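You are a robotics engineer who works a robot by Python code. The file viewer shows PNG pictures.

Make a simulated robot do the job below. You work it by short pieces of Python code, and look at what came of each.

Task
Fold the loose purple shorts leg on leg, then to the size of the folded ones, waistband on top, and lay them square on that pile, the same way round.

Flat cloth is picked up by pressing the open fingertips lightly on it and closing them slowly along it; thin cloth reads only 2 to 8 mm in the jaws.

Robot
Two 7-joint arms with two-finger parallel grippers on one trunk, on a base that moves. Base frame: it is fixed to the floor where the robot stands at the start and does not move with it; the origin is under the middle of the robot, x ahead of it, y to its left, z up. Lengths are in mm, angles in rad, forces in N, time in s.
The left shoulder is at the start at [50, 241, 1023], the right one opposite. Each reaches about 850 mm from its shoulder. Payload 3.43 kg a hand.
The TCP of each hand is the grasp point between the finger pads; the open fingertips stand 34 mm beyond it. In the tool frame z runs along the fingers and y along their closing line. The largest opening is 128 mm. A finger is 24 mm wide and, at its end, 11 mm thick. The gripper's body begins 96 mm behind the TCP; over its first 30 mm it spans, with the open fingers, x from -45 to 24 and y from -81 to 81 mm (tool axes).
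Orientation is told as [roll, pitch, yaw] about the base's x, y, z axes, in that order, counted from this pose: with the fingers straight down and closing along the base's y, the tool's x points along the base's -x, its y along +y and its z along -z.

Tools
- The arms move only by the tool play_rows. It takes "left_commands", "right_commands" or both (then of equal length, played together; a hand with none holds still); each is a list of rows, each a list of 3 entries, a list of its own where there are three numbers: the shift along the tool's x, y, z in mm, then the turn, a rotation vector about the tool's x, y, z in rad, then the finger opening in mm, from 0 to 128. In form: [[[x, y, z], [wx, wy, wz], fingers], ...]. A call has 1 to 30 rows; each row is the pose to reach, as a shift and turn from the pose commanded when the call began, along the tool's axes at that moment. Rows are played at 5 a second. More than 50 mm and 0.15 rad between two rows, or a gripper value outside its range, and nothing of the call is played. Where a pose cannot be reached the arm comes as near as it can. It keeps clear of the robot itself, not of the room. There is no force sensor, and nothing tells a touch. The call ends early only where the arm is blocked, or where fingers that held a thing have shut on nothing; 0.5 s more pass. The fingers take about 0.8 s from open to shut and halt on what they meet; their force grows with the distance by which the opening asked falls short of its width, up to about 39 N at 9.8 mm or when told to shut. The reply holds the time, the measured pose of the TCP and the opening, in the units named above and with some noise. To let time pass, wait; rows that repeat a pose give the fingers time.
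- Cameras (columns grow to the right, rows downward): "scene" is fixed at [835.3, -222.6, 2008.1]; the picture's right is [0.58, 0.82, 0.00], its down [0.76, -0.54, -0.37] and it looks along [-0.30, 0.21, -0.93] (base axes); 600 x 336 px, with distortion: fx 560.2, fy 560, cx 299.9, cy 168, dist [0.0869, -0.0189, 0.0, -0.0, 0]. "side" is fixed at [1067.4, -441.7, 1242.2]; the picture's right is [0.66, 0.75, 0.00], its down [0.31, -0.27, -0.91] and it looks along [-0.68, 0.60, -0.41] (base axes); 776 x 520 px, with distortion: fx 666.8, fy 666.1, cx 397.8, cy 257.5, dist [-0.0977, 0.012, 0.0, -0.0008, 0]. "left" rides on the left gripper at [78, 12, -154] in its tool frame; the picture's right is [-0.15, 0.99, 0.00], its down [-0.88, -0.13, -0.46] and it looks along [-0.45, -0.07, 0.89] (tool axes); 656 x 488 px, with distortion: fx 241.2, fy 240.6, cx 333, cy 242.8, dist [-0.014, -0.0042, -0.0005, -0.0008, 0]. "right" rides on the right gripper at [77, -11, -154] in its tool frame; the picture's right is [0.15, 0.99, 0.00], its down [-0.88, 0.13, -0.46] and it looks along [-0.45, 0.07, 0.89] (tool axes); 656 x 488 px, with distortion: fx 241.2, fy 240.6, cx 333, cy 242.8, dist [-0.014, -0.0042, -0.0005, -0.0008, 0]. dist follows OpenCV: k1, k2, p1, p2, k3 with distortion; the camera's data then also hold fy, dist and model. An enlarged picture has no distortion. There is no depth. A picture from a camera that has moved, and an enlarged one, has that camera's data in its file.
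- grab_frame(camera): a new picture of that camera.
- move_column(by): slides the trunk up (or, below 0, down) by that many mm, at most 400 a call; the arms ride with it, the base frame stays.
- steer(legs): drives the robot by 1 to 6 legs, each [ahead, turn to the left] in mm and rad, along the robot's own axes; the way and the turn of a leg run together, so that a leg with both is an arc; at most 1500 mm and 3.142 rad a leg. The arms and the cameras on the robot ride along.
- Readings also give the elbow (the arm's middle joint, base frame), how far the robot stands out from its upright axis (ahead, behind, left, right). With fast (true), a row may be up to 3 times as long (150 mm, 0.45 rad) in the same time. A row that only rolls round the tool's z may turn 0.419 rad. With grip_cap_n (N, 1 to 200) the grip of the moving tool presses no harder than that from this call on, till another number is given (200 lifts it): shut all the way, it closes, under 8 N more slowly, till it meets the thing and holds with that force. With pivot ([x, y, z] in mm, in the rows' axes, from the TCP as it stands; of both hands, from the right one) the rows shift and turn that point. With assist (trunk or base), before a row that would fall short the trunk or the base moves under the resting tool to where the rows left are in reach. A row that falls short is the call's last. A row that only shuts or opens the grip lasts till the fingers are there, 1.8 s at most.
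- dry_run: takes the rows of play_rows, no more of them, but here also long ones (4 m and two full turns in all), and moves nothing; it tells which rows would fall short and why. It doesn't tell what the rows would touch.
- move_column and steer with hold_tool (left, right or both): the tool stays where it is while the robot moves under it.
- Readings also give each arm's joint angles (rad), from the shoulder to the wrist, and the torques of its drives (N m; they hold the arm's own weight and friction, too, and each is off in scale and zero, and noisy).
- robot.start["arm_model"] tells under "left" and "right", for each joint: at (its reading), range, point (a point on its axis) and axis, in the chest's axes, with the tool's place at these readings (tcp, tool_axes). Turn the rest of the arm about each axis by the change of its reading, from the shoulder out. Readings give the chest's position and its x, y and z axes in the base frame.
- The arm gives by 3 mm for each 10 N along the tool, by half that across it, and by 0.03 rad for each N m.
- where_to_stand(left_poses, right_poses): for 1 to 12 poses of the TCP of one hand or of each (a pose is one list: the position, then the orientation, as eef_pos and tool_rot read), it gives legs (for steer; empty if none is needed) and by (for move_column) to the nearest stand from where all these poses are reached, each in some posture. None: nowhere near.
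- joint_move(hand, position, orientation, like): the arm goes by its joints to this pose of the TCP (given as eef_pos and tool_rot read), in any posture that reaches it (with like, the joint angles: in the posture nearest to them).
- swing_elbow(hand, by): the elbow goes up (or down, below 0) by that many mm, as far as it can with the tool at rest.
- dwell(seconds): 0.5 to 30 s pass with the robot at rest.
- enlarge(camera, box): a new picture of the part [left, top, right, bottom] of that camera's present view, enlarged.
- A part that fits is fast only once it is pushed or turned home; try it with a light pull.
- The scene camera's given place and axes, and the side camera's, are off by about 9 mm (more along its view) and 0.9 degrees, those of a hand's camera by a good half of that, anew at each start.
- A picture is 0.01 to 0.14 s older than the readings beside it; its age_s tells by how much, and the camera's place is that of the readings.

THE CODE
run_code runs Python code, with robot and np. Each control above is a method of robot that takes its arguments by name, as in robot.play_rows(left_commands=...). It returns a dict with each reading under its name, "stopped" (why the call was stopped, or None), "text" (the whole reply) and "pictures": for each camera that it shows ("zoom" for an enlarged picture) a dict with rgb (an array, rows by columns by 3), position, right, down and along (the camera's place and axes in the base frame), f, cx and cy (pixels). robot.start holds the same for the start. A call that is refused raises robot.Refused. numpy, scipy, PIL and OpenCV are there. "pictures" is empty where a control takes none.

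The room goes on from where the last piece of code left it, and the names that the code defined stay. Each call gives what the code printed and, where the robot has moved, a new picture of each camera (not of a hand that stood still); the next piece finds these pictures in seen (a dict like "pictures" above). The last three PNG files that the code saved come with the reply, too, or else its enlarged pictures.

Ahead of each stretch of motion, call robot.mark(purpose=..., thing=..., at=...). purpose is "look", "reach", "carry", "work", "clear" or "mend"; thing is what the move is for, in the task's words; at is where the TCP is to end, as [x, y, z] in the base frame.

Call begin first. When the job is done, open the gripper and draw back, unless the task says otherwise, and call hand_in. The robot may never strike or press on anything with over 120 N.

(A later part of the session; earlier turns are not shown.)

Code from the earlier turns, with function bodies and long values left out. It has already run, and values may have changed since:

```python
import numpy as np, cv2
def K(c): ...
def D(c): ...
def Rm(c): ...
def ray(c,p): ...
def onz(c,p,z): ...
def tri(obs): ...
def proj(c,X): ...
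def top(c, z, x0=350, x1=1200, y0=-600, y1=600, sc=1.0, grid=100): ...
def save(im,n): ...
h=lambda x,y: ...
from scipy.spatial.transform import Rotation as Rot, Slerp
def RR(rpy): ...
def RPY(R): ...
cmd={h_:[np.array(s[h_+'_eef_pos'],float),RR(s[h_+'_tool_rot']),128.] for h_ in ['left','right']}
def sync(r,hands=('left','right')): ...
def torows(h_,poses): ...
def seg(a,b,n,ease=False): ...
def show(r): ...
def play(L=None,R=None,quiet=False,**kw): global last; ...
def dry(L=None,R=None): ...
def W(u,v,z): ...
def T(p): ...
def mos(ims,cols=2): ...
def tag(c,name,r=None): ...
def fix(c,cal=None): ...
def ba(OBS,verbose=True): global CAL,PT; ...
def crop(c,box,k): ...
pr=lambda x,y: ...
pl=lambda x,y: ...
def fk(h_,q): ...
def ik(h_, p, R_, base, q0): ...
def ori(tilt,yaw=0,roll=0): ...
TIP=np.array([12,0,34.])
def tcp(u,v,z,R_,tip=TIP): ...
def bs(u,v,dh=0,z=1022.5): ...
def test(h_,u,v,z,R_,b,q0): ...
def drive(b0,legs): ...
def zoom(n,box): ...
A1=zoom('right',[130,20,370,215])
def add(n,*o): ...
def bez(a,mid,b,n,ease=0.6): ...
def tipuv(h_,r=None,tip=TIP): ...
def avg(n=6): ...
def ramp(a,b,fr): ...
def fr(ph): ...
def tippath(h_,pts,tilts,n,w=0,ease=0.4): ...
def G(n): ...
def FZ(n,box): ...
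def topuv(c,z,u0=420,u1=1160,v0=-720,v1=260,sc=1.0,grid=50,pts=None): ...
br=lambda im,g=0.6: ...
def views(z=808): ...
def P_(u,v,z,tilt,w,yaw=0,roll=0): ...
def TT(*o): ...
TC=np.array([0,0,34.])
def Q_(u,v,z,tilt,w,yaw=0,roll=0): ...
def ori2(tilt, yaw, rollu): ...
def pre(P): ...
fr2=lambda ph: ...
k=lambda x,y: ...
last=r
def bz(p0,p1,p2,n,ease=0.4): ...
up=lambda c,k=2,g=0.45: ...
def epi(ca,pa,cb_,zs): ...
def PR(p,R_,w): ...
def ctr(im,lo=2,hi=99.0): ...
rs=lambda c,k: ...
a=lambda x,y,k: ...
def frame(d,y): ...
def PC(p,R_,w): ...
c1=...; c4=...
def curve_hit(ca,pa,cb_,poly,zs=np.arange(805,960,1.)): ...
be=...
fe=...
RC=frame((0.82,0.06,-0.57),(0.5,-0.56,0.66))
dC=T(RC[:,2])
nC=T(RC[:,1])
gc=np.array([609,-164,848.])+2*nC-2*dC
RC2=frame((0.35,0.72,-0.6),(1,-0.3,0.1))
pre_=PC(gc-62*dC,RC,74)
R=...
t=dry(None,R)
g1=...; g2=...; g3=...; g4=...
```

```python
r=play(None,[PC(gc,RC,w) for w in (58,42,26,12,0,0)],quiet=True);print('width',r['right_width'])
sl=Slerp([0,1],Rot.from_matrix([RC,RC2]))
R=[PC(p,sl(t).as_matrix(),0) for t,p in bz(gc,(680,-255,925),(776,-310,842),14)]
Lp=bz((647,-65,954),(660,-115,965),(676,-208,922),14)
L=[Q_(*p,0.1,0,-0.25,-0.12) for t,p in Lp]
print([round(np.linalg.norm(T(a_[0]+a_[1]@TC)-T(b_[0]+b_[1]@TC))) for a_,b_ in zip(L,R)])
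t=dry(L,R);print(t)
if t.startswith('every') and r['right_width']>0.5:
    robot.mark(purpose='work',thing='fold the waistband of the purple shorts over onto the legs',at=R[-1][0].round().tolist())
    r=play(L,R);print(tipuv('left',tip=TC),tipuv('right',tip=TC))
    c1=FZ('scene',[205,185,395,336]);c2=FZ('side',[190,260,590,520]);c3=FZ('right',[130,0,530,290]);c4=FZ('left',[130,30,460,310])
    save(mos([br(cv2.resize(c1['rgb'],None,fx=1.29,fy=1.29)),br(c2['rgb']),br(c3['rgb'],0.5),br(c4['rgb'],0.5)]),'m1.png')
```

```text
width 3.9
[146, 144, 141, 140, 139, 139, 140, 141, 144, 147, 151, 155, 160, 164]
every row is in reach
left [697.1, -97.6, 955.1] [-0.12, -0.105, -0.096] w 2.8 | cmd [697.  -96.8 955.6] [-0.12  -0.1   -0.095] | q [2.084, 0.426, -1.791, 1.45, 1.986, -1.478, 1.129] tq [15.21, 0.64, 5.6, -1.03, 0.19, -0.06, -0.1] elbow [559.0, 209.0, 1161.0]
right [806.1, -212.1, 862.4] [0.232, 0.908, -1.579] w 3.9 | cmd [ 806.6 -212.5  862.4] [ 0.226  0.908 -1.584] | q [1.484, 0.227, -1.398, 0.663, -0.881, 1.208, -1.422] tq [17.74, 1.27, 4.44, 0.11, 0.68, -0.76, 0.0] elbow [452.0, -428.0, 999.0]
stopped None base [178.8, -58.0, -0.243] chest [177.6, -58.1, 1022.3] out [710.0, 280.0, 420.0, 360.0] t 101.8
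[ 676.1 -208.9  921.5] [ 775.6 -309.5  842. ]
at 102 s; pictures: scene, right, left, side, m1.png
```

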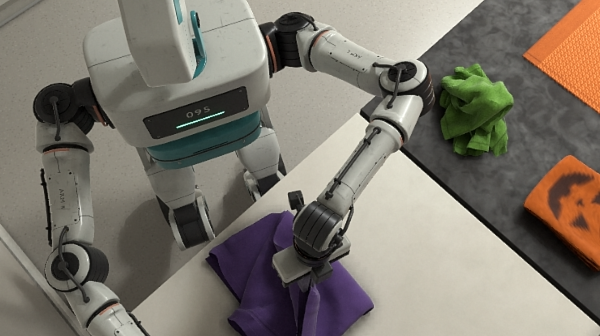

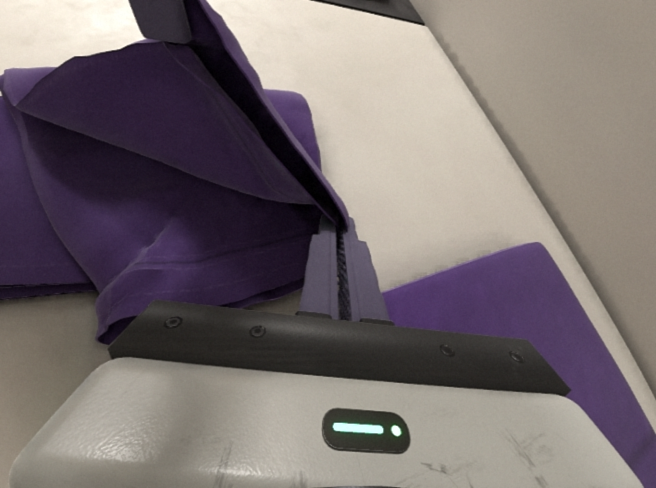

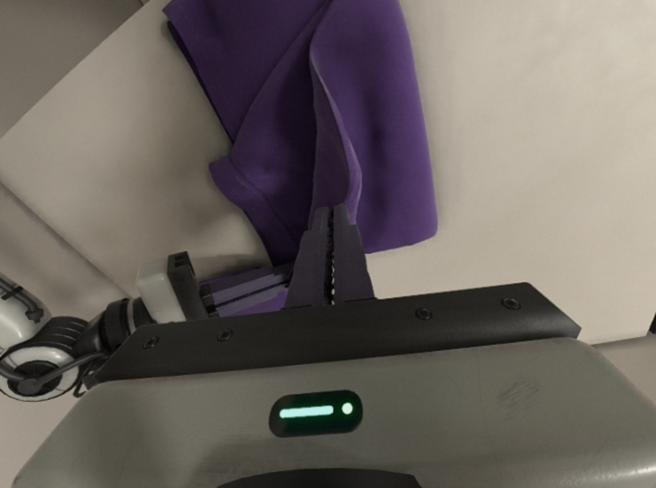

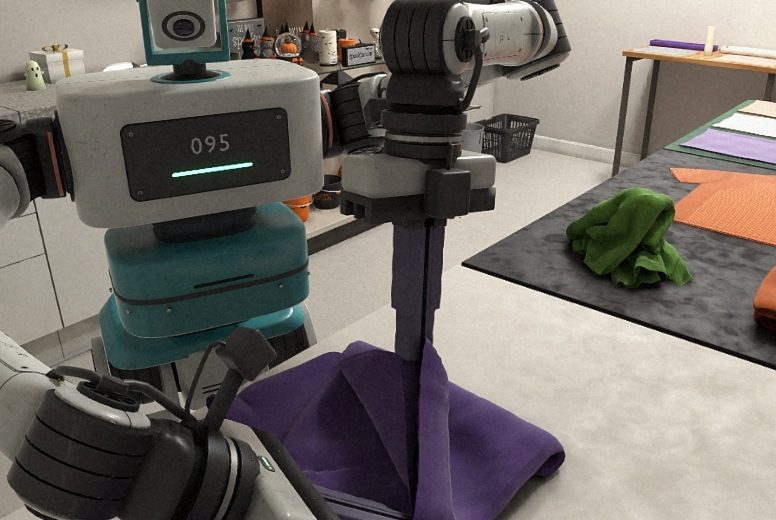

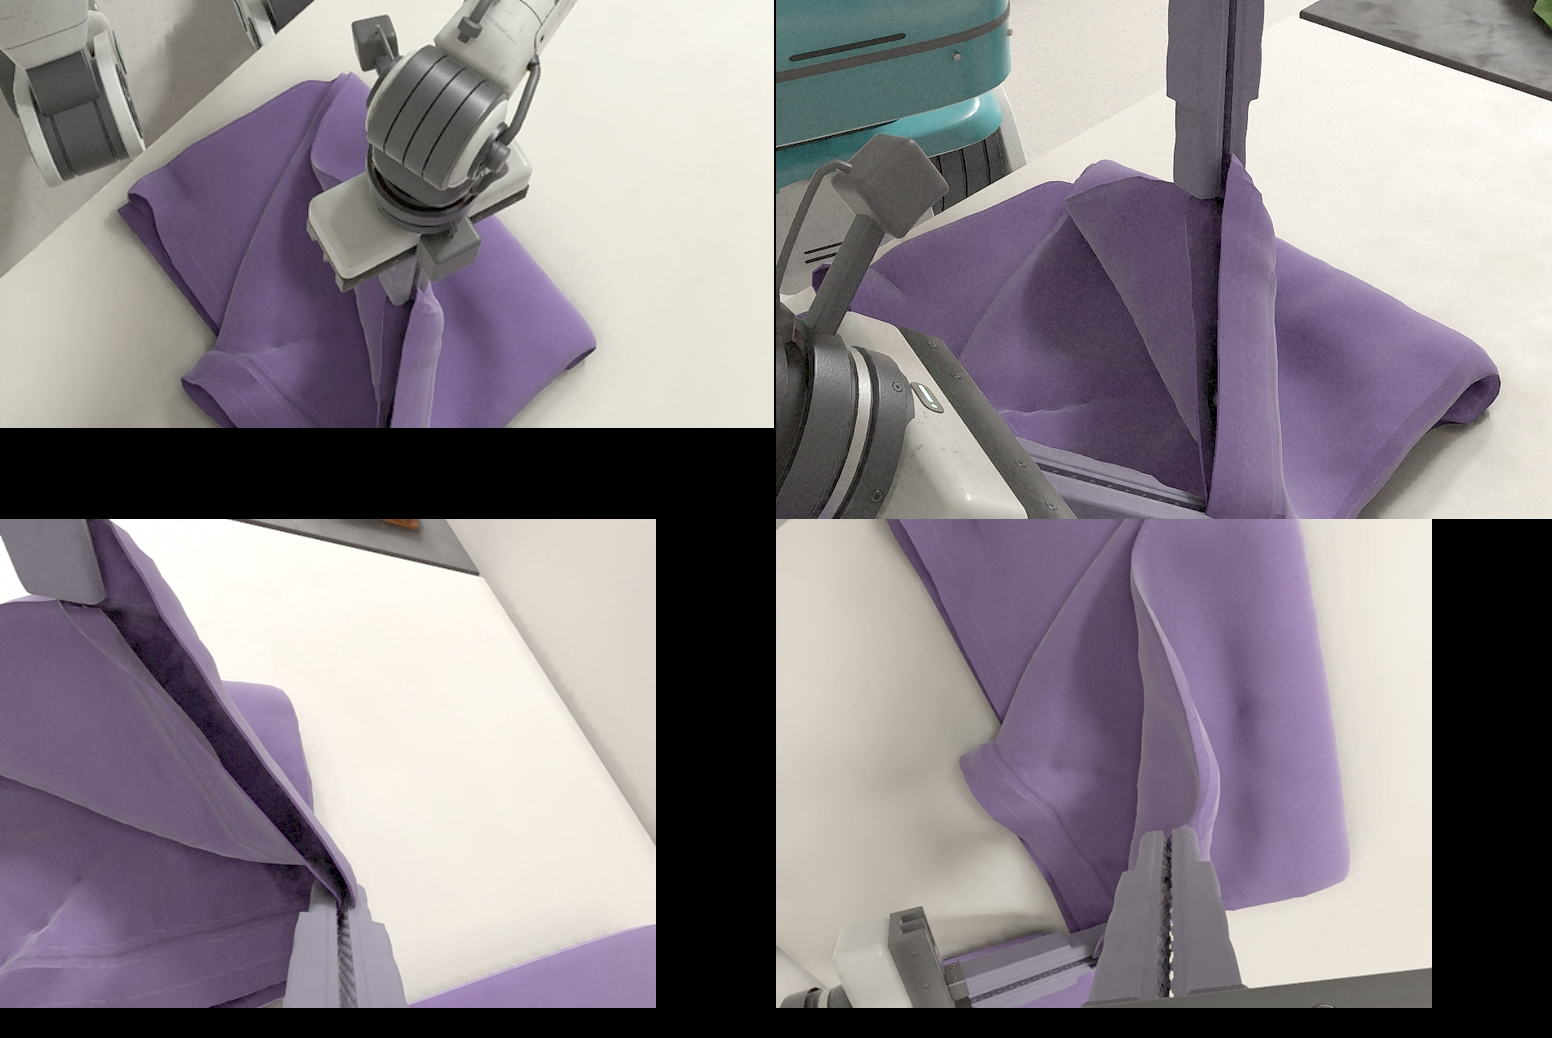

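```python
save(np.hstack([topuv(c1,812,430,830,-400,-40,2,pts=[]),topuv(G('left'),812,430,830,-400,-40,2)]),'t1.png')
print('kink',TT((c1,a(596,345,1.29)),(c2,(1500-776,380))))
print('Fc',TT((c1,a(182,378,1.29)),(c4,(961-776,762-519))))
```

```text
kink (array([ 791.2, -118.5,  811.1]), [0.3, 0.3])
Fc (array([ 601. , -353.9,  816.8]), [0.9, 0.9])
at 102 s; pictures: t1.png
```

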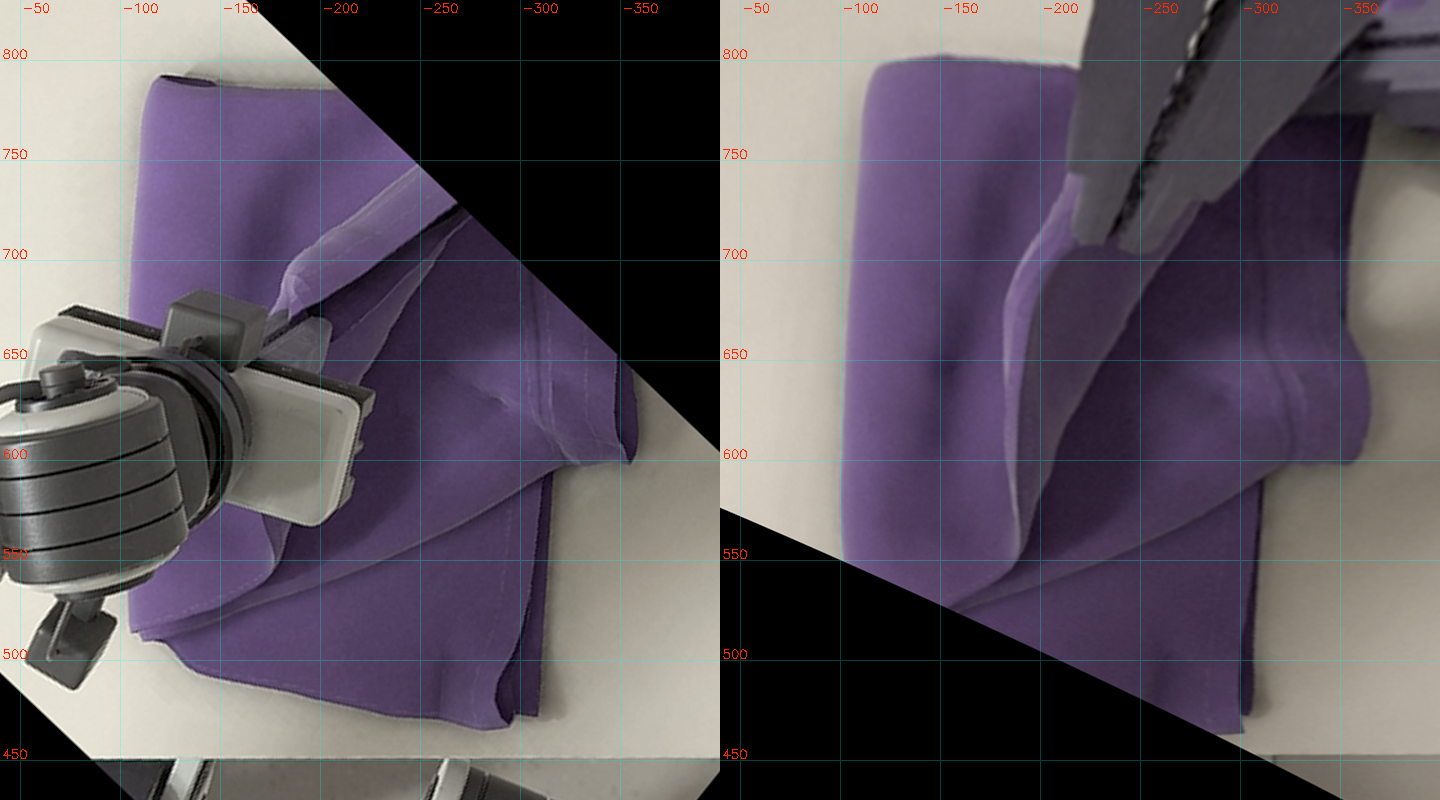

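```python
Lb=bz((676,-208,922),(632,-270,890),(612,-304,826),9)
L=[Q_(*p,0.1+0.05*t,0,-0.25+0.25*t,-0.12+0.22*t) for t,p in Lb]
R=[PC(np.array([776,-310,842.])+t*np.array([1,-2,-16]),RC2,0) for t,p in Lb]
print([round(np.linalg.norm(T(a_[0]+a_[1]@TC)-T(b_[0]+b_[1]@TC))) for a_,b_ in zip(L,R)])
t=dry(L,R);print(t)
if t.startswith('every'):
    r=play(L,R);print(tipuv('left',tip=TC),tipuv('right',tip=TC))
    c1=FZ('scene',[205,185,395,336]);c2=FZ('side',[190,260,590,520]);c3=FZ('right',[0,20,480,330]);c4=FZ('left',[170,0,560,310])
    save(mos([br(cv2.resize(c1['rgb'],None,fx=1.29,fy=1.29)),br(c2['rgb']),br(c3['rgb'],0.5),br(c4['rgb'],0.5)]),'m1.png')
```

```text
[160, 157, 155, 154, 155, 157, 159, 162, 165]
every row is in reach
left [648.0, -209.9, 860.1] [0.096, -0.159, 0.157] w 2.8 | cmd [ 647.1 -210.   859.5] [ 0.1   -0.15   0.155] | q [1.974, -0.08, -1.918, 1.208, 1.93, -1.489, 1.599] tq [14.07, 1.59, 5.31, -0.24, 0.91, -0.04, -0.05] elbow [551.0, 52.0, 1137.0]
right [806.5, -214.1, 846.3] [0.231, 0.906, -1.578] w 3.9 | cmd [ 807.9 -214.3  846.4] [ 0.226  0.908 -1.584] | q [1.459, 0.216, -1.396, 0.637, -0.883, 1.208, -1.457] tq [18.12, 0.14, 4.56, 0.2, 0.96, -1.54, 0.03] elbow [452.0, -425.0, 991.0]
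stopped None base [178.8, -58.0, -0.243] chest [177.6, -58.1, 1022.1] out [710.0, 280.0, 300.0, 350.0] t 104.0
[ 613.2 -304.2  826.7] [ 775.7 -311.6  825.9]
at 104 s; pictures: scene, right, left, side, m1.png
```

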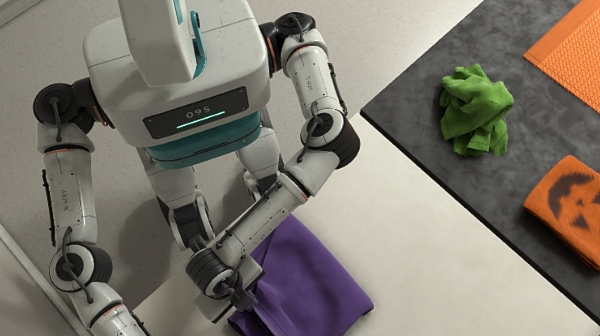

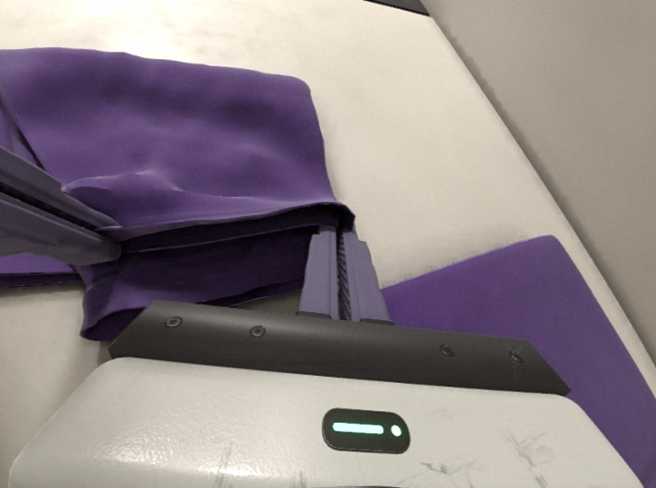

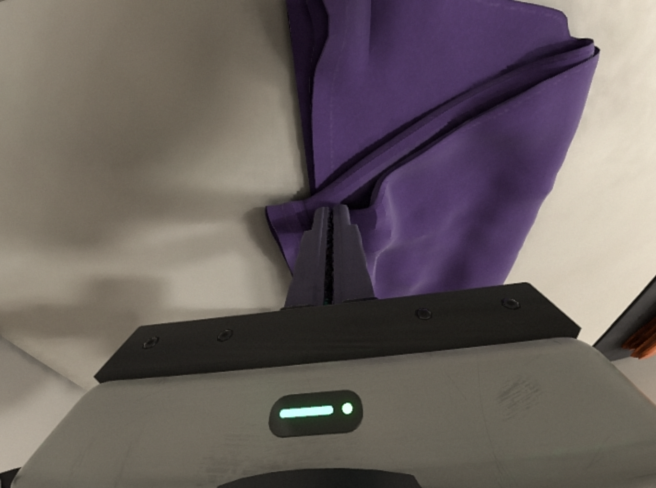

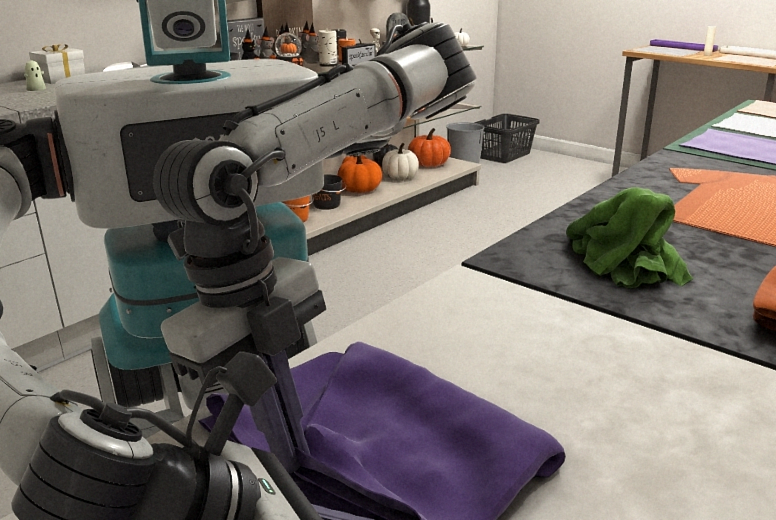

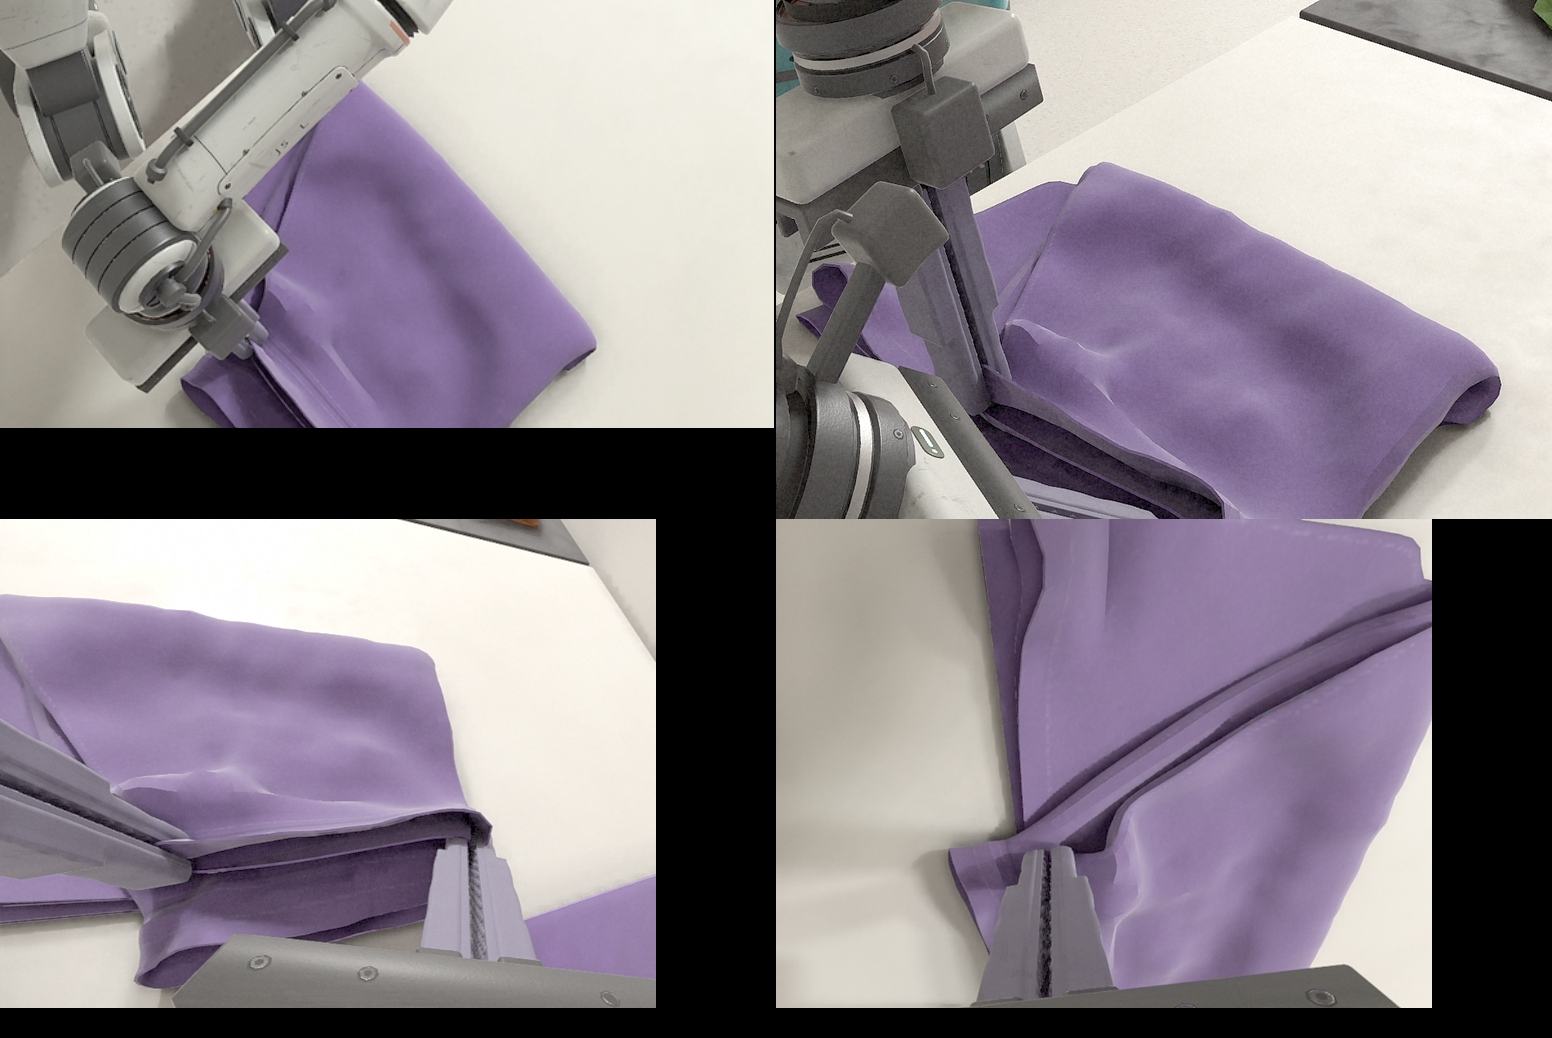

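```python
dC2=T(RC2[:,2]);pc=np.array([775,-314,823.])
L=[Q_(614,-314,825,0.15,0,0,0.1),Q_(615,-324,823,0.15,0,0,0.1),Q_(615,-329,821,0.15,0,0,0.1),Q_(615,-329,821,0.15,0,0,0.1)]
R=[PC((776,-313,825),RC2,0),PC(pc,RC2,0),PC(pc,RC2,0),PC(pc,RC2,0)]
L+=[Q_(615,-329,821,0.15,13,0,0.1),Q_(615,-331,822,0.15,24,0,0.1),Q_(615,-335,822,0.15,26,0,0.1),Q_(615,-345,824,0.15,26,0,0.08),Q_(614,-354,832,0.15,28,0,0.04),Q_(612,-352,852,0.15,32,0,0),Q_(612,-335,882,0.15,40,0,-0.04),Q_(618,-305,912,0.15,48,0,-0.08),Q_(630,-270,932,0.12,54,0,-0.1),Q_(640,-245,940,0.1,58,0,-0.1)]
R+=[PC(pc,RC2,12),PC(pc,RC2,16),PC(pc,RC2,16),PC(pc+[-2,-12,5],RC2,16),PC(pc+[-6,-30,13],RC2,16),PC(pc+[-14,-48,26],RC2,18),PC(pc+[-26,-60,48],RC2,24),PC(pc+[-42,-66,72],RC2,32),PC(pc+[-58,-66,90],RC2,40),PC(pc+[-68,-64,98],RC2,46)]
t=dry(L,R);print(t)
if t.startswith('every'):
    r=play(L[:4],R[:4],quiet=True)
    robot.mark(purpose='clear',thing='waistband of the purple shorts',at=R[-1][0].round().tolist())
    r=play(L[4:],R[4:]);print(tipuv('left',tip=TC),tipuv('right',tip=TC))
    c1=FZ('scene',[205,185,395,336]);c2=FZ('side',[190,260,590,520]);c3=FZ('right',[60,0,480,290]);c4=FZ('left',[170,0,560,310])
    save(mos([br(cv2.resize(c1['rgb'],None,fx=1.29,fy=1.29)),br(c2['rgb']),br(c3['rgb'],0.5),br(c4['rgb'],0.5)]),'m1.png')
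```

```text
every row is in reach
left [665.7, -140.4, 974.1] [-0.103, -0.1, 0.155] w 58.0 | cmd [ 666.3 -140.4  973.7] [-0.1   -0.1    0.155] | q [2.143, 0.281, -1.791, 1.414, 2.028, -1.504, 1.478] tq [13.98, 0.68, 5.01, -1.89, 0.01, 0.09, -0.04] elbow [551.0, 166.0, 1184.0]
right [748.9, -290.5, 941.6] [0.232, 0.908, -1.578] w 45.9 | cmd [ 748.9 -290.3  941.4] [ 0.226  0.908 -1.584] | q [1.578, 0.543, -1.354, 0.998, -0.869, 1.304, -1.285] tq [16.06, 0.69, 5.67, 1.04, 1.07, -0.51, 0.01] elbow [400.0, -510.0, 1029.0]
stopped None base [178.8, -58.0, -0.245] chest [177.7, -58.3, 1023.1] out [670.0, 280.0, 370.0, 450.0] t 108.6
[ 639.4 -245.   940.4] [ 707.  -378.2  921.2]
at 109 s; pictures: scene, right, left, side, m1.png
```

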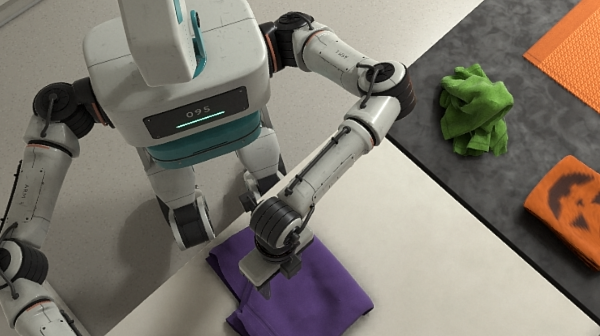

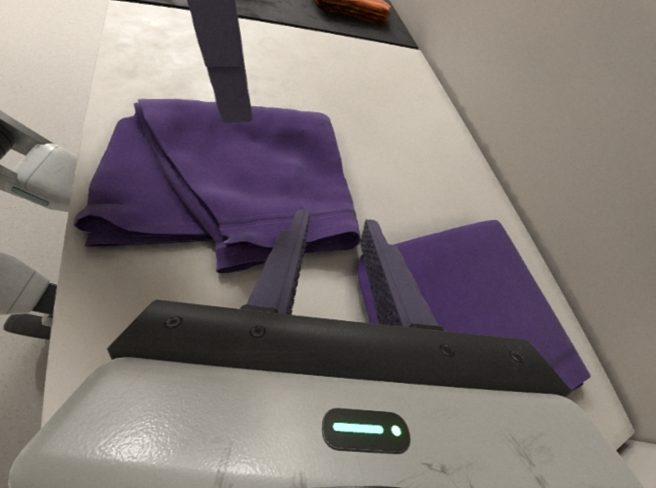

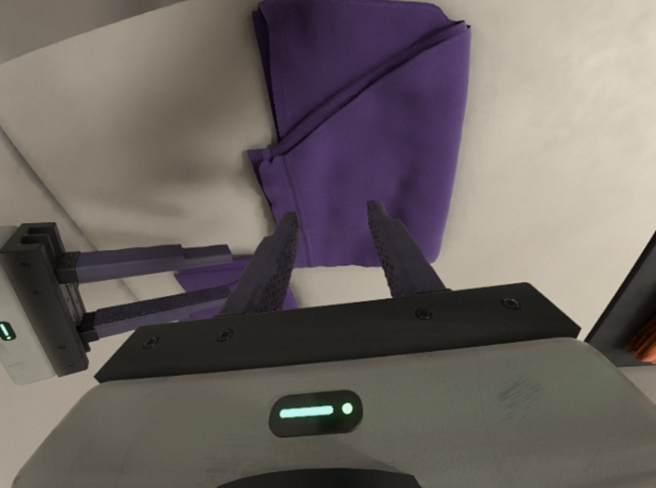

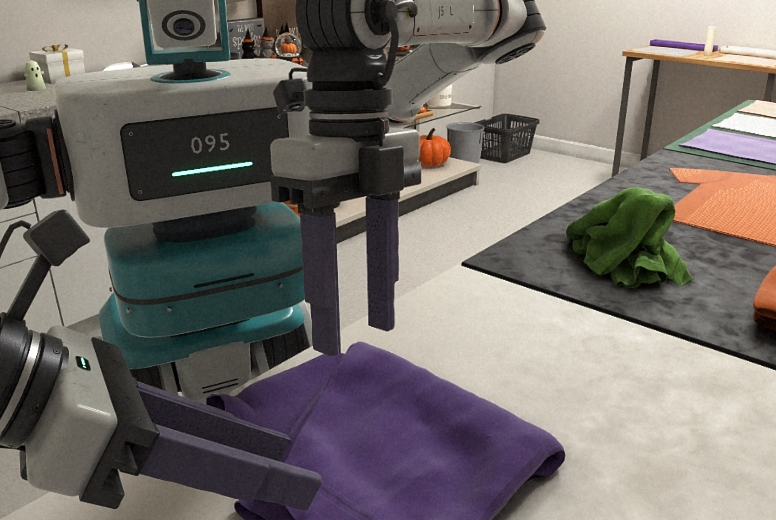

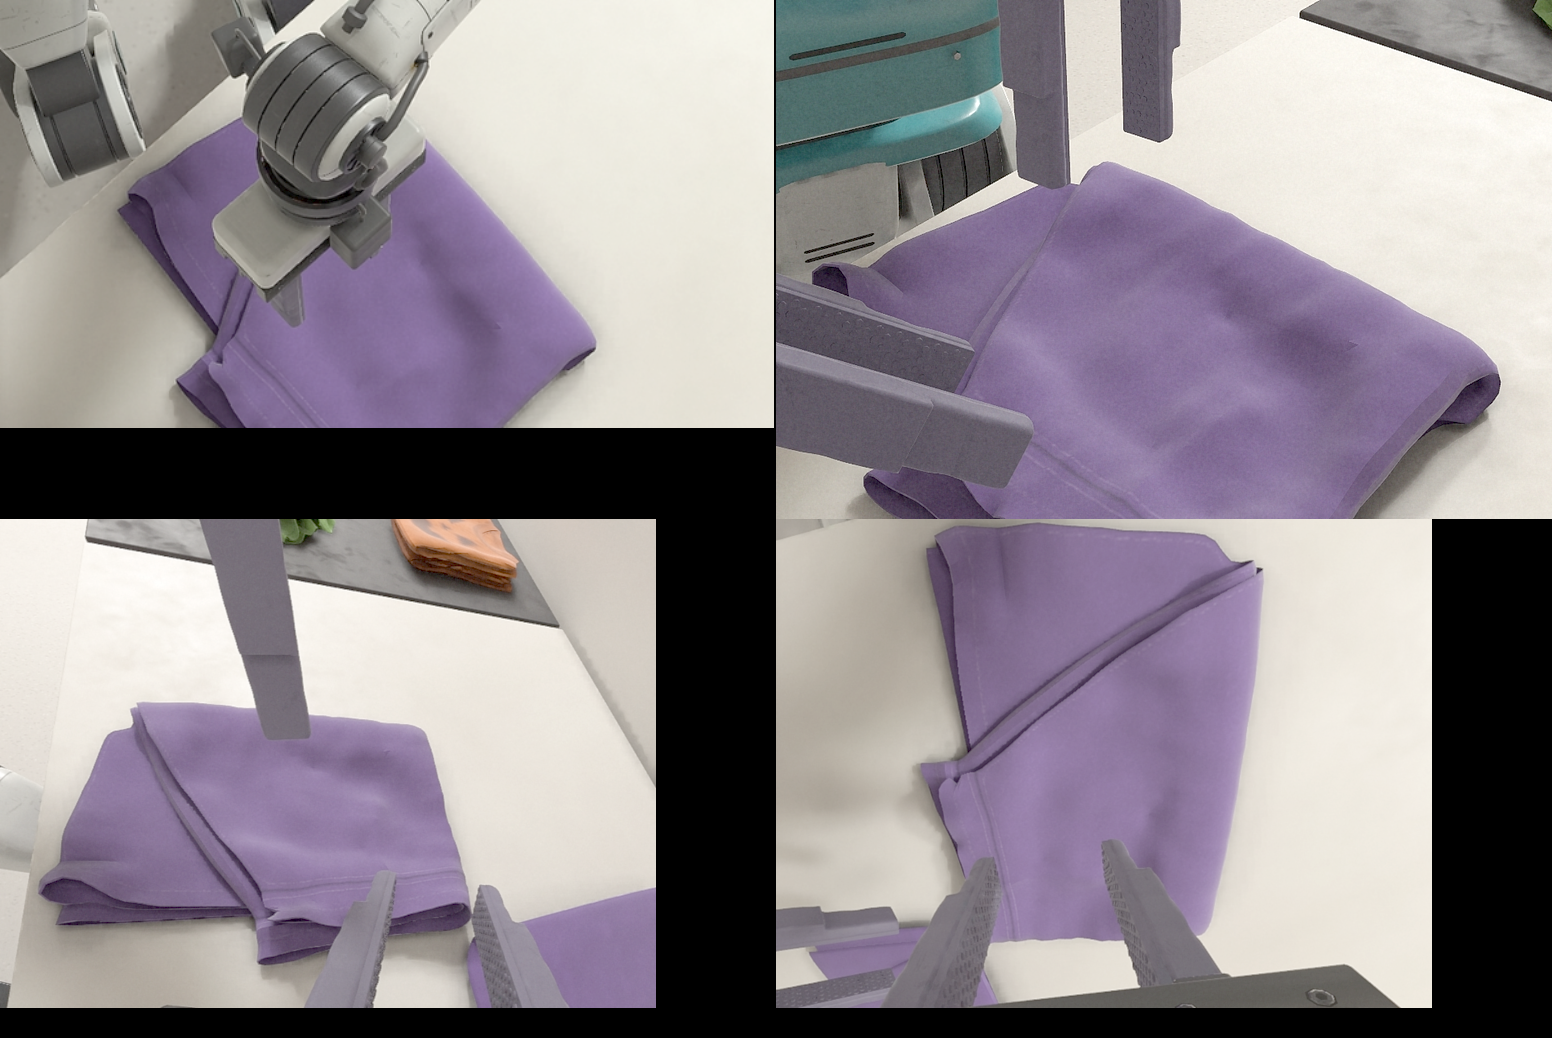

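```python
q_=lambda x,y:(x-776,y-519);w_=lambda x,y:(x,y-519)
print('fold near top',TT((c3,w_(141,703)),(c4,q_(1262,571)),(c2,(1103-776,163))))
print('fold far',TT((c1,a(596,345,1.29)),(c2,(1500-776,380))))
print('Fc',TT((c3,w_(258,963)),(c4,q_(920,763)),(c1,a(176,381,1.29))))
print('hem N',TT((c3,w_(56,924)),(c4,q_(926,549)),(c1,a(118,209,1.29))))
save(np.hstack([topuv(G('right'),818,430,1130,-680,-60,1.2),topuv(G('left'),818,430,1130,-680,-60,1.2)]),'t1.png')
save(np.hstack([topuv(c1,815,480,830,-260,-60,2.5,grid=25),topuv(c2,815,480,830,-260,-60,2.5,grid=25),topuv(c4,815,480,830,-260,-60,2.5,grid=25)]),'t2.png')
save(topuv(fix(A1),823,720,1130,-680,-300,2,grid=25),'t3.png')
```

```text
fold near top (array([ 519.6, -109.3,  825.1]), [6.3, 3.6, 5.2])
fold far (array([ 791.2, -118.5,  811.1]), [0.3, 0.3])
Fc (array([ 597.2, -360.3,  802.4]), [2.5, 2.0, 1.7])
hem N (array([ 469.5, -308.1,  801.2]), [2.1, 2.1, 1.1])
at 109 s; pictures: t1.png, t2.png, t3.png
```

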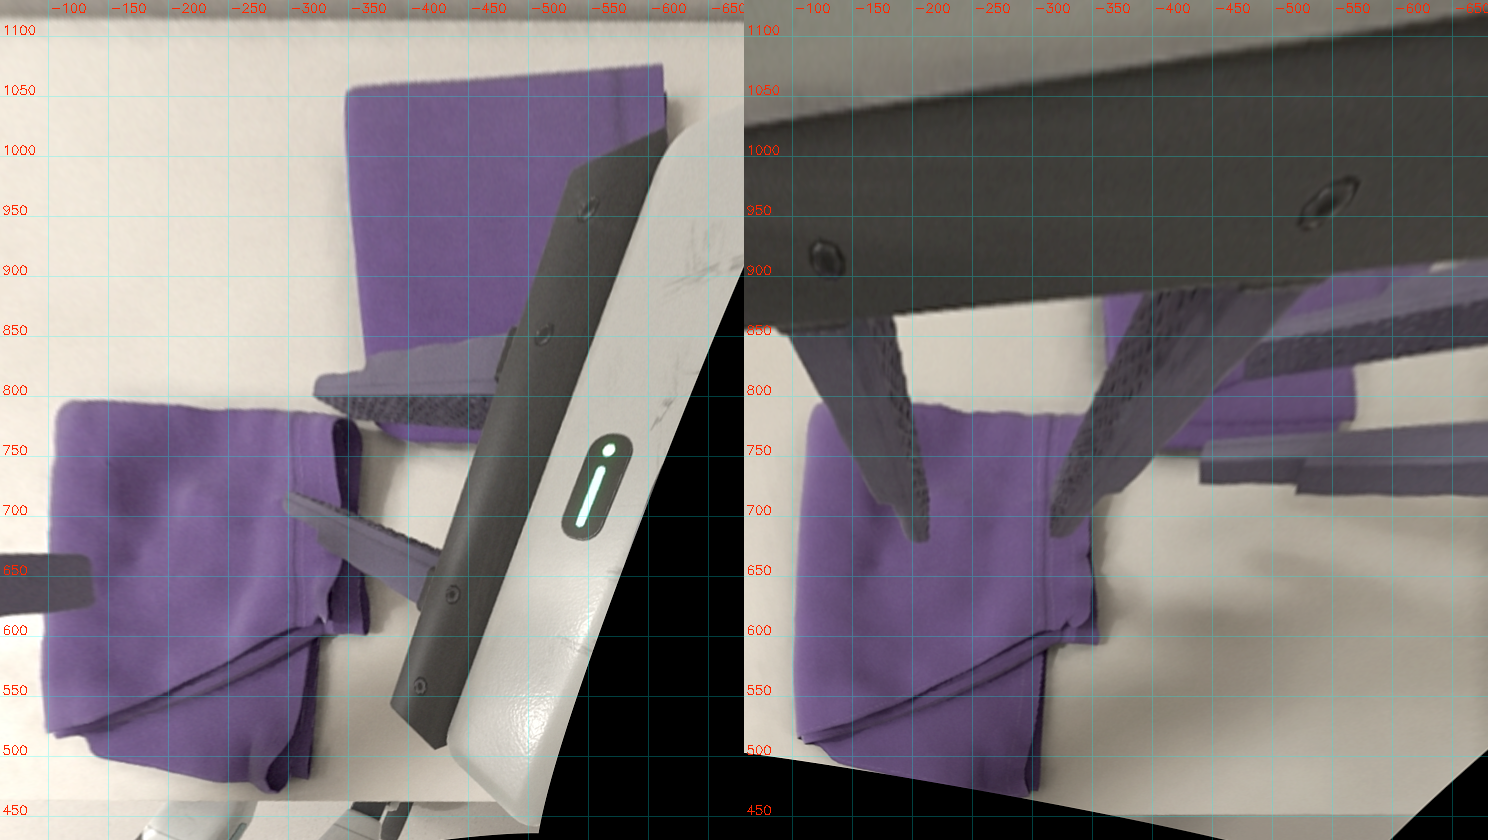

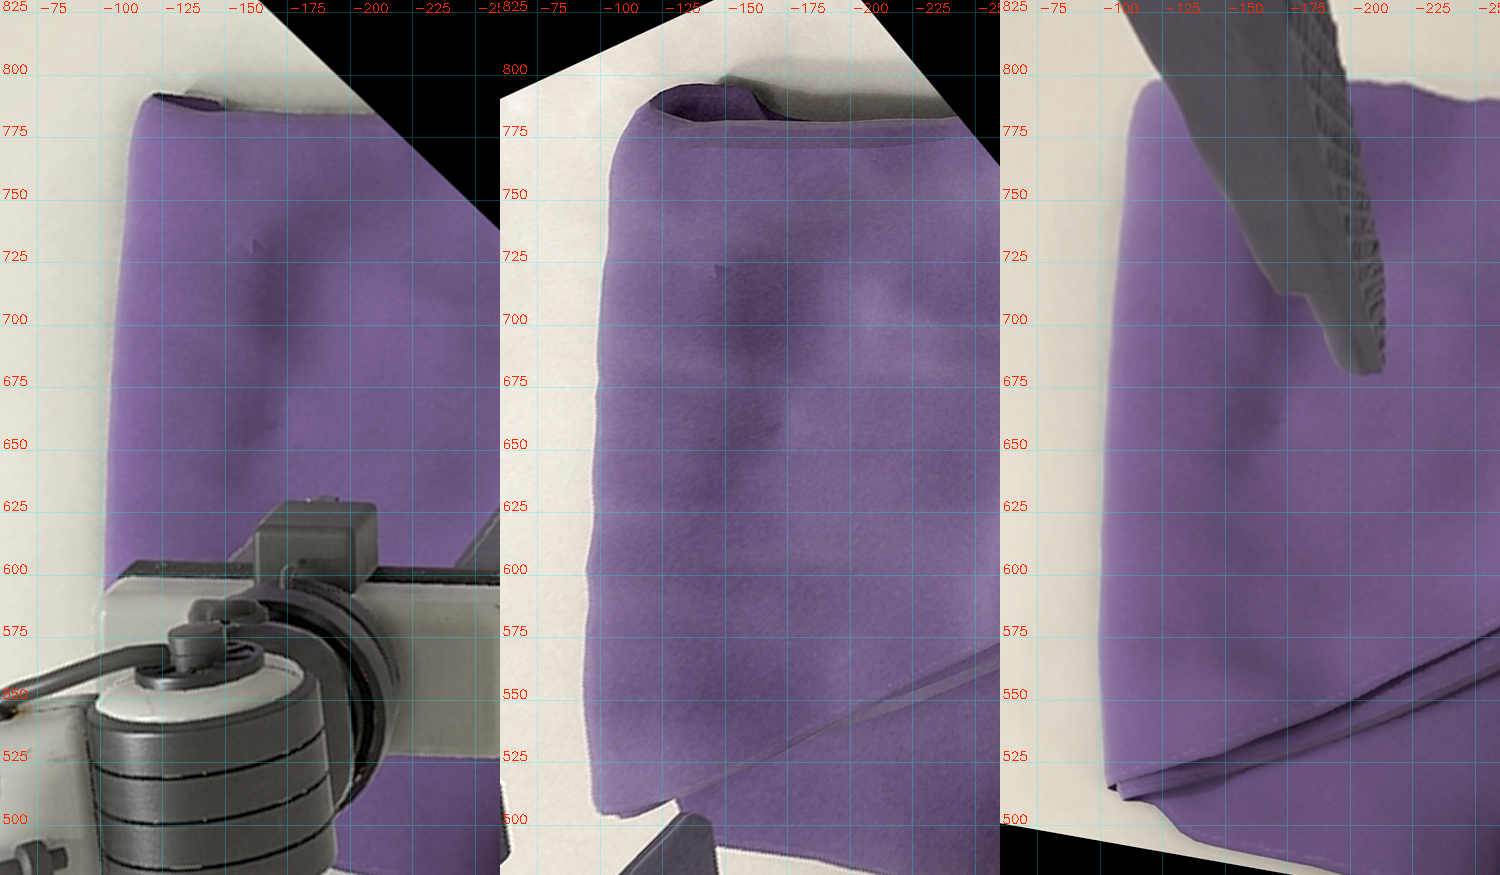

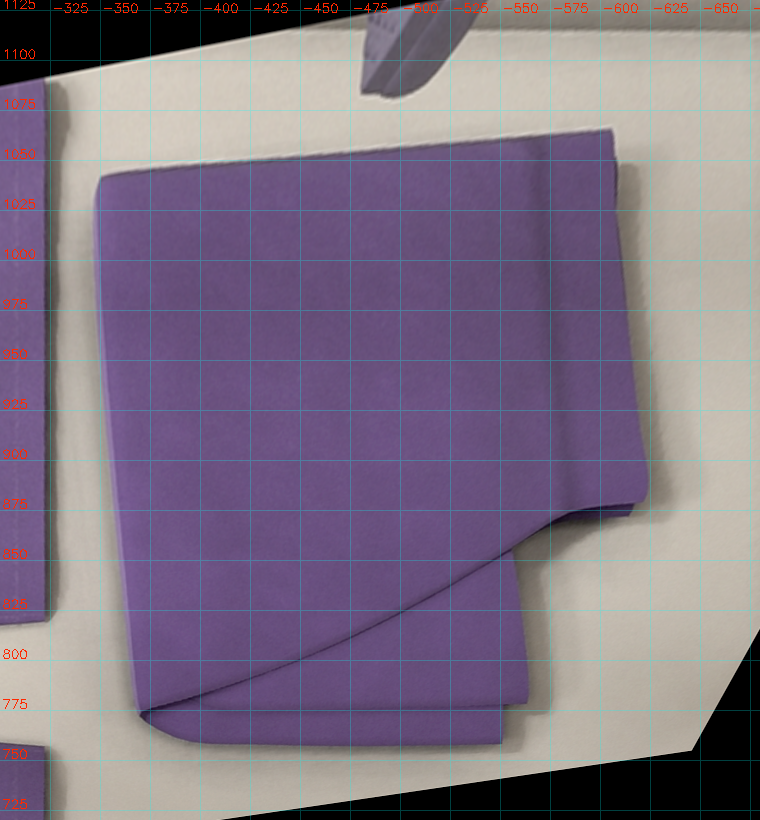

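```python
qL=np.array(last['left_joint angles']);qR=np.array(last['right_joint angles'])
def O(tilt,roll,yaw): return Rot.from_euler('z',yaw).as_matrix()@ori2(tilt,0,roll)
def ikq(h_,p,R_,b,q0): return ik(h_,tcp(*p,R_,TC),R_,b,q0)
b0=bs(166.5,-85,-0.4)
qLp,e,el=ikq('left',(745,-127,806),O(0.3,-0.14,-0.04),b0,qL);print('pick L',qLp.round(2),round(e,1),T(el).round())
qRp,e,el=ikq('right',(550,-119,806),O(0.3,-0.14,-0.04),b0,np.array([2.0,0.1,-1.9,1.8,-1.3,1.3,-1.9]));print('pick R',qRp.round(2),round(e,1),T(el).round())
for (ub,vb,dh) in [(250,-190,-0.65),(250,-230,-0.6),(252,-230,-0.5),(252,-200,-0.55)]:
    b=bs(ub,vb,dh);print('---',ub,vb,dh)
    for nm,h_,p,q0,opts in [('L td','left',(1018,-590,1045),qLp,[(0.55,-0.6),(0.65,-0.75),(0.7,-0.95),(0.75,-1.1)]),('L end','left',(1001,-392,840),qLp,[(0.3,-0.3),(0.4,-0.45),(0.5,-0.55)]),('R td','right',(823,-606,1045),qRp,[(0.5,-0.2),(0.7,-0.3),(0.9,-0.3)]),('R end','right',(806,-408,840),qRp,[(0.3,-0.2),(0.45,-0.2),(0.6,-0.2)])]:
        for tl,ro in opts:
            q,e,el=ikq(h_,p,O(tl,ro,0.085),b,q0)
            if e<1 and q[3]>0.35: print(nm,tl,ro,q.round(2),T(el).round());break
        else: print(nm,'none',round(e,1),q.round(2))
```

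```text
pick L [ 2.    0.69 -2.01  1.77  1.58 -1.17  1.44] 0.0 [ 591.  197. 1119.]
pick R [ 2.09 -0.22 -1.82  1.7  -1.41  1.28 -1.66] 0.0 [ 393. -350. 1167.]
--- 250 -190 -0.65
L td 0.7 -0.95 [ 1.94  0.18 -1.94  0.71  1.38 -0.71  1.87] [ 688. -175. 1128.]
L end 0.3 -0.3 [ 1.83  0.52 -1.91  0.91  1.74 -1.15  1.15] [ 735.  -82. 1087.]
R td 0.9 -0.3 [ 2.05  0.29 -1.75  1.21 -1.57  0.85 -2.97] [ 317. -632. 1158.]
R end 0.3 -0.2 [ 1.8  -0.37 -1.71  0.73 -1.56  1.37 -2.79] [ 442. -474. 1083.]
--- 250 -230 -0.6
L td 0.65 -0.75 [ 1.95  0.06 -1.88  0.46  1.63 -0.9   1.43] [ 668. -224. 1131.]
L end 0.3 -0.3 [ 1.84  0.56 -1.91  0.97  1.74 -1.14  1.13] [ 730.  -86. 1089.]
R td 0.7 -0.3 [ 2.11  0.16 -1.75  1.06 -1.47  1.12 -2.97] [ 360. -632. 1178.]
R end 0.3 -0.2 [ 1.8  -0.37 -1.7   0.79 -1.58  1.39 -2.68] [ 456. -504. 1085.]
--- 252 -230 -0.5
L td 0.7 -0.95 [ 1.92  0.04 -1.9   0.62  1.48 -0.67  1.74] [ 666. -189. 1123.]
L end 0.3 -0.3 [ 1.79  0.36 -1.86  0.78  1.77 -1.16  1.04] [ 711. -102. 1081.]
R td 0.7 -0.3 [ 2.16  0.32 -1.8   1.22 -1.51  1.13 -2.88] [ 365. -655. 1185.]
R end 0.3 -0.2 [ 1.91 -0.22 -1.87  0.99 -1.42  1.31 -2.56] [ 470. -526. 1117.]
--- 252 -200 -0.55
L td 0.7 -0.95 [ 1.9  -0.01 -1.91  0.49  1.53 -0.68  1.69] [ 661. -194. 1116.]
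L end 0.3 -0.3 [ 1.78  0.35 -1.87  0.74  1.76 -1.16  1.06] [ 716.  -97. 1080.]
R td 0.9 -0.3 [ 2.12  0.44 -1.83  1.37 -1.61  0.86 -2.85] [ 322. -659. 1169.]
R end 0.3 -0.2 [ 1.9  -0.23 -1.86  0.94 -1.42  1.3  -2.65] [ 457. -505. 1112.]
at 109 s; pictures: none, as the robot has not moved
```

```python
RP=O(0.25,-0.14,-0.04)
def PT_(p,R_,w): return [tcp(*p,R_,TIP),R_,w]
gl=np.array([735,-128,805.]);gr=np.array([546,-120,805.])
pl_=PT_(gl+[0,4,50],RP,56);pr_=PT_(gr+[0,4,50],RP,56)
n=13
L=bez(cmd['left'],(cmd['left'][0]+pl_[0])/2+W(10,25,35),pl_,n,0.3);R=bez(cmd['right'],(cmd['right'][0]+pr_[0])/2+W(-55,-20,50),pr_,n,0.3)
print(max(np.linalg.norm(Rot.from_matrix(R[i][1].T@R[i+1][1]).as_rotvec()) for i in range(len(R)-1)))
for dz in (28,12,3):
    L.append(PT_(gl+[0,dz*0.08,dz],RP,56));R.append(PT_(gr+[0,dz*0.08,dz],RP,56))
L.append(PT_(gl,RP,56));R.append(PT_(gr,RP,56))
t=dry(L,R);print(t)
if t.startswith('every'):
    robot.mark(purpose='reach',thing='cross fold of the folded purple shorts',at=L[-1][0].round().tolist())
    r=play(L,R);print(tipuv('left'),tipuv('right'))
    g1=FZ('right',[200,100,470,300]);g2=FZ('left',[200,100,470,300]);c2=FZ('side',[280,280,600,500])
    save(mos([br(g1['rgb'],0.5),br(g2['rgb'],0.5),br(c2['rgb'])]),'m1.png')
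```

```text
0.18777487415096247
every row is in reach
Traceback (most recent call last):
  File "code70", line 15, in <module>
    r=play(L,R);print(tipuv('left'),tipuv('right'))
  File "code4", line 31, in play
    r=robot.play_rows(**a,**kw)
Refused: row 3 steps farther than a row can; nothing moved
at 109 s; pictures: scene, side
```

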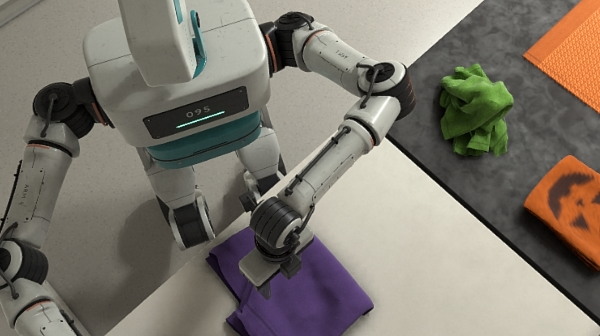

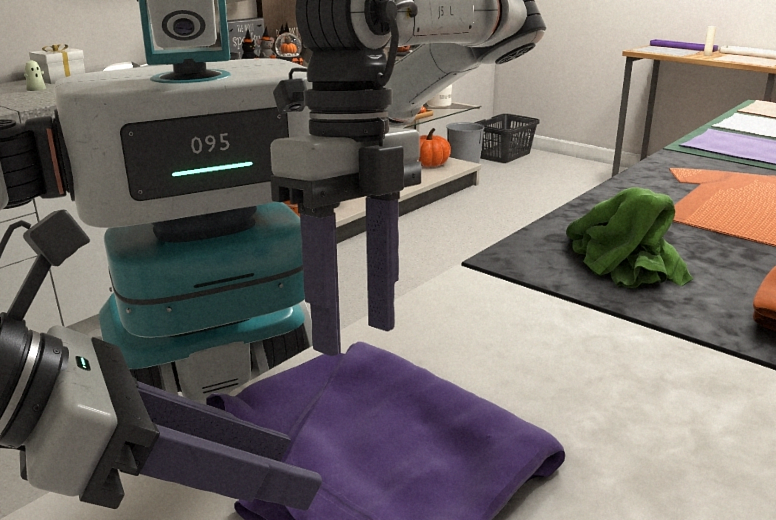

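```python
n=17
L=bez(cmd['left'],(cmd['left'][0]+pl_[0])/2+W(10,25,35),pl_,n,0.25);R=bez(cmd['right'],(cmd['right'][0]+pr_[0])/2+W(-55,-20,50),pr_,n,0.25)
print(max(np.linalg.norm(Rot.from_matrix(R[i][1].T@R[i+1][1]).as_rotvec()) for i in range(len(R)-1)))
for dz in (30,13,3):
    L.append(PT_(gl+[0,dz*0.08,dz],RP,56));R.append(PT_(gr+[0,dz*0.08,dz],RP,56))
L.append(PT_(gl,RP,56));R.append(PT_(gr,RP,56))
t=dry(L,R);print(t)
if t.startswith('every'):
    r=play(L,R);print(tipuv('left'),tipuv('right'))
    g1=FZ('right',[200,100,470,300]);g2=FZ('left',[200,100,470,300]);c2=FZ('side',[280,280,600,500])
    save(mos([br(g1['rgb'],0.5),br(g2['rgb'],0.5),br(c2['rgb'])]),'m1.png')
```

```text
0.14052542511129448
every row is in reach
left [748.5, -7.9, 841.2] [-0.145, -0.248, 0.152] w 54.9 | cmd [748.6  -7.6 840.6] [-0.144 -0.248  0.151] | q [1.981, 0.684, -1.983, 1.709, 1.649, -1.197, 1.372] tq [12.92, -1.04, 5.45, -0.16, -0.08, 0.26, -0.1] elbow [556.0, 283.0, 1115.0]
right [560.4, -28.8, 840.9] [-0.147, -0.244, 0.154] w 54.9 | cmd [560.6 -28.9 840.6] [-0.144 -0.248  0.151] | q [1.904, -0.19, -1.693, 1.618, -1.515, 1.477, -1.728] tq [11.33, 2.67, 5.21, -1.99, -0.08, 0.09, -0.01] elbow [463.0, -298.0, 1118.0]
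stopped None base [178.8, -58.0, -0.243] chest [177.4, -58.1, 1022.1] out [580.0, 280.0, 490.0, 300.0] t 113.4
[ 734.9 -128.3  805.6] [ 545.7 -119.9  805.4]
at 113 s; pictures: scene, right, left, side, m1.png
```

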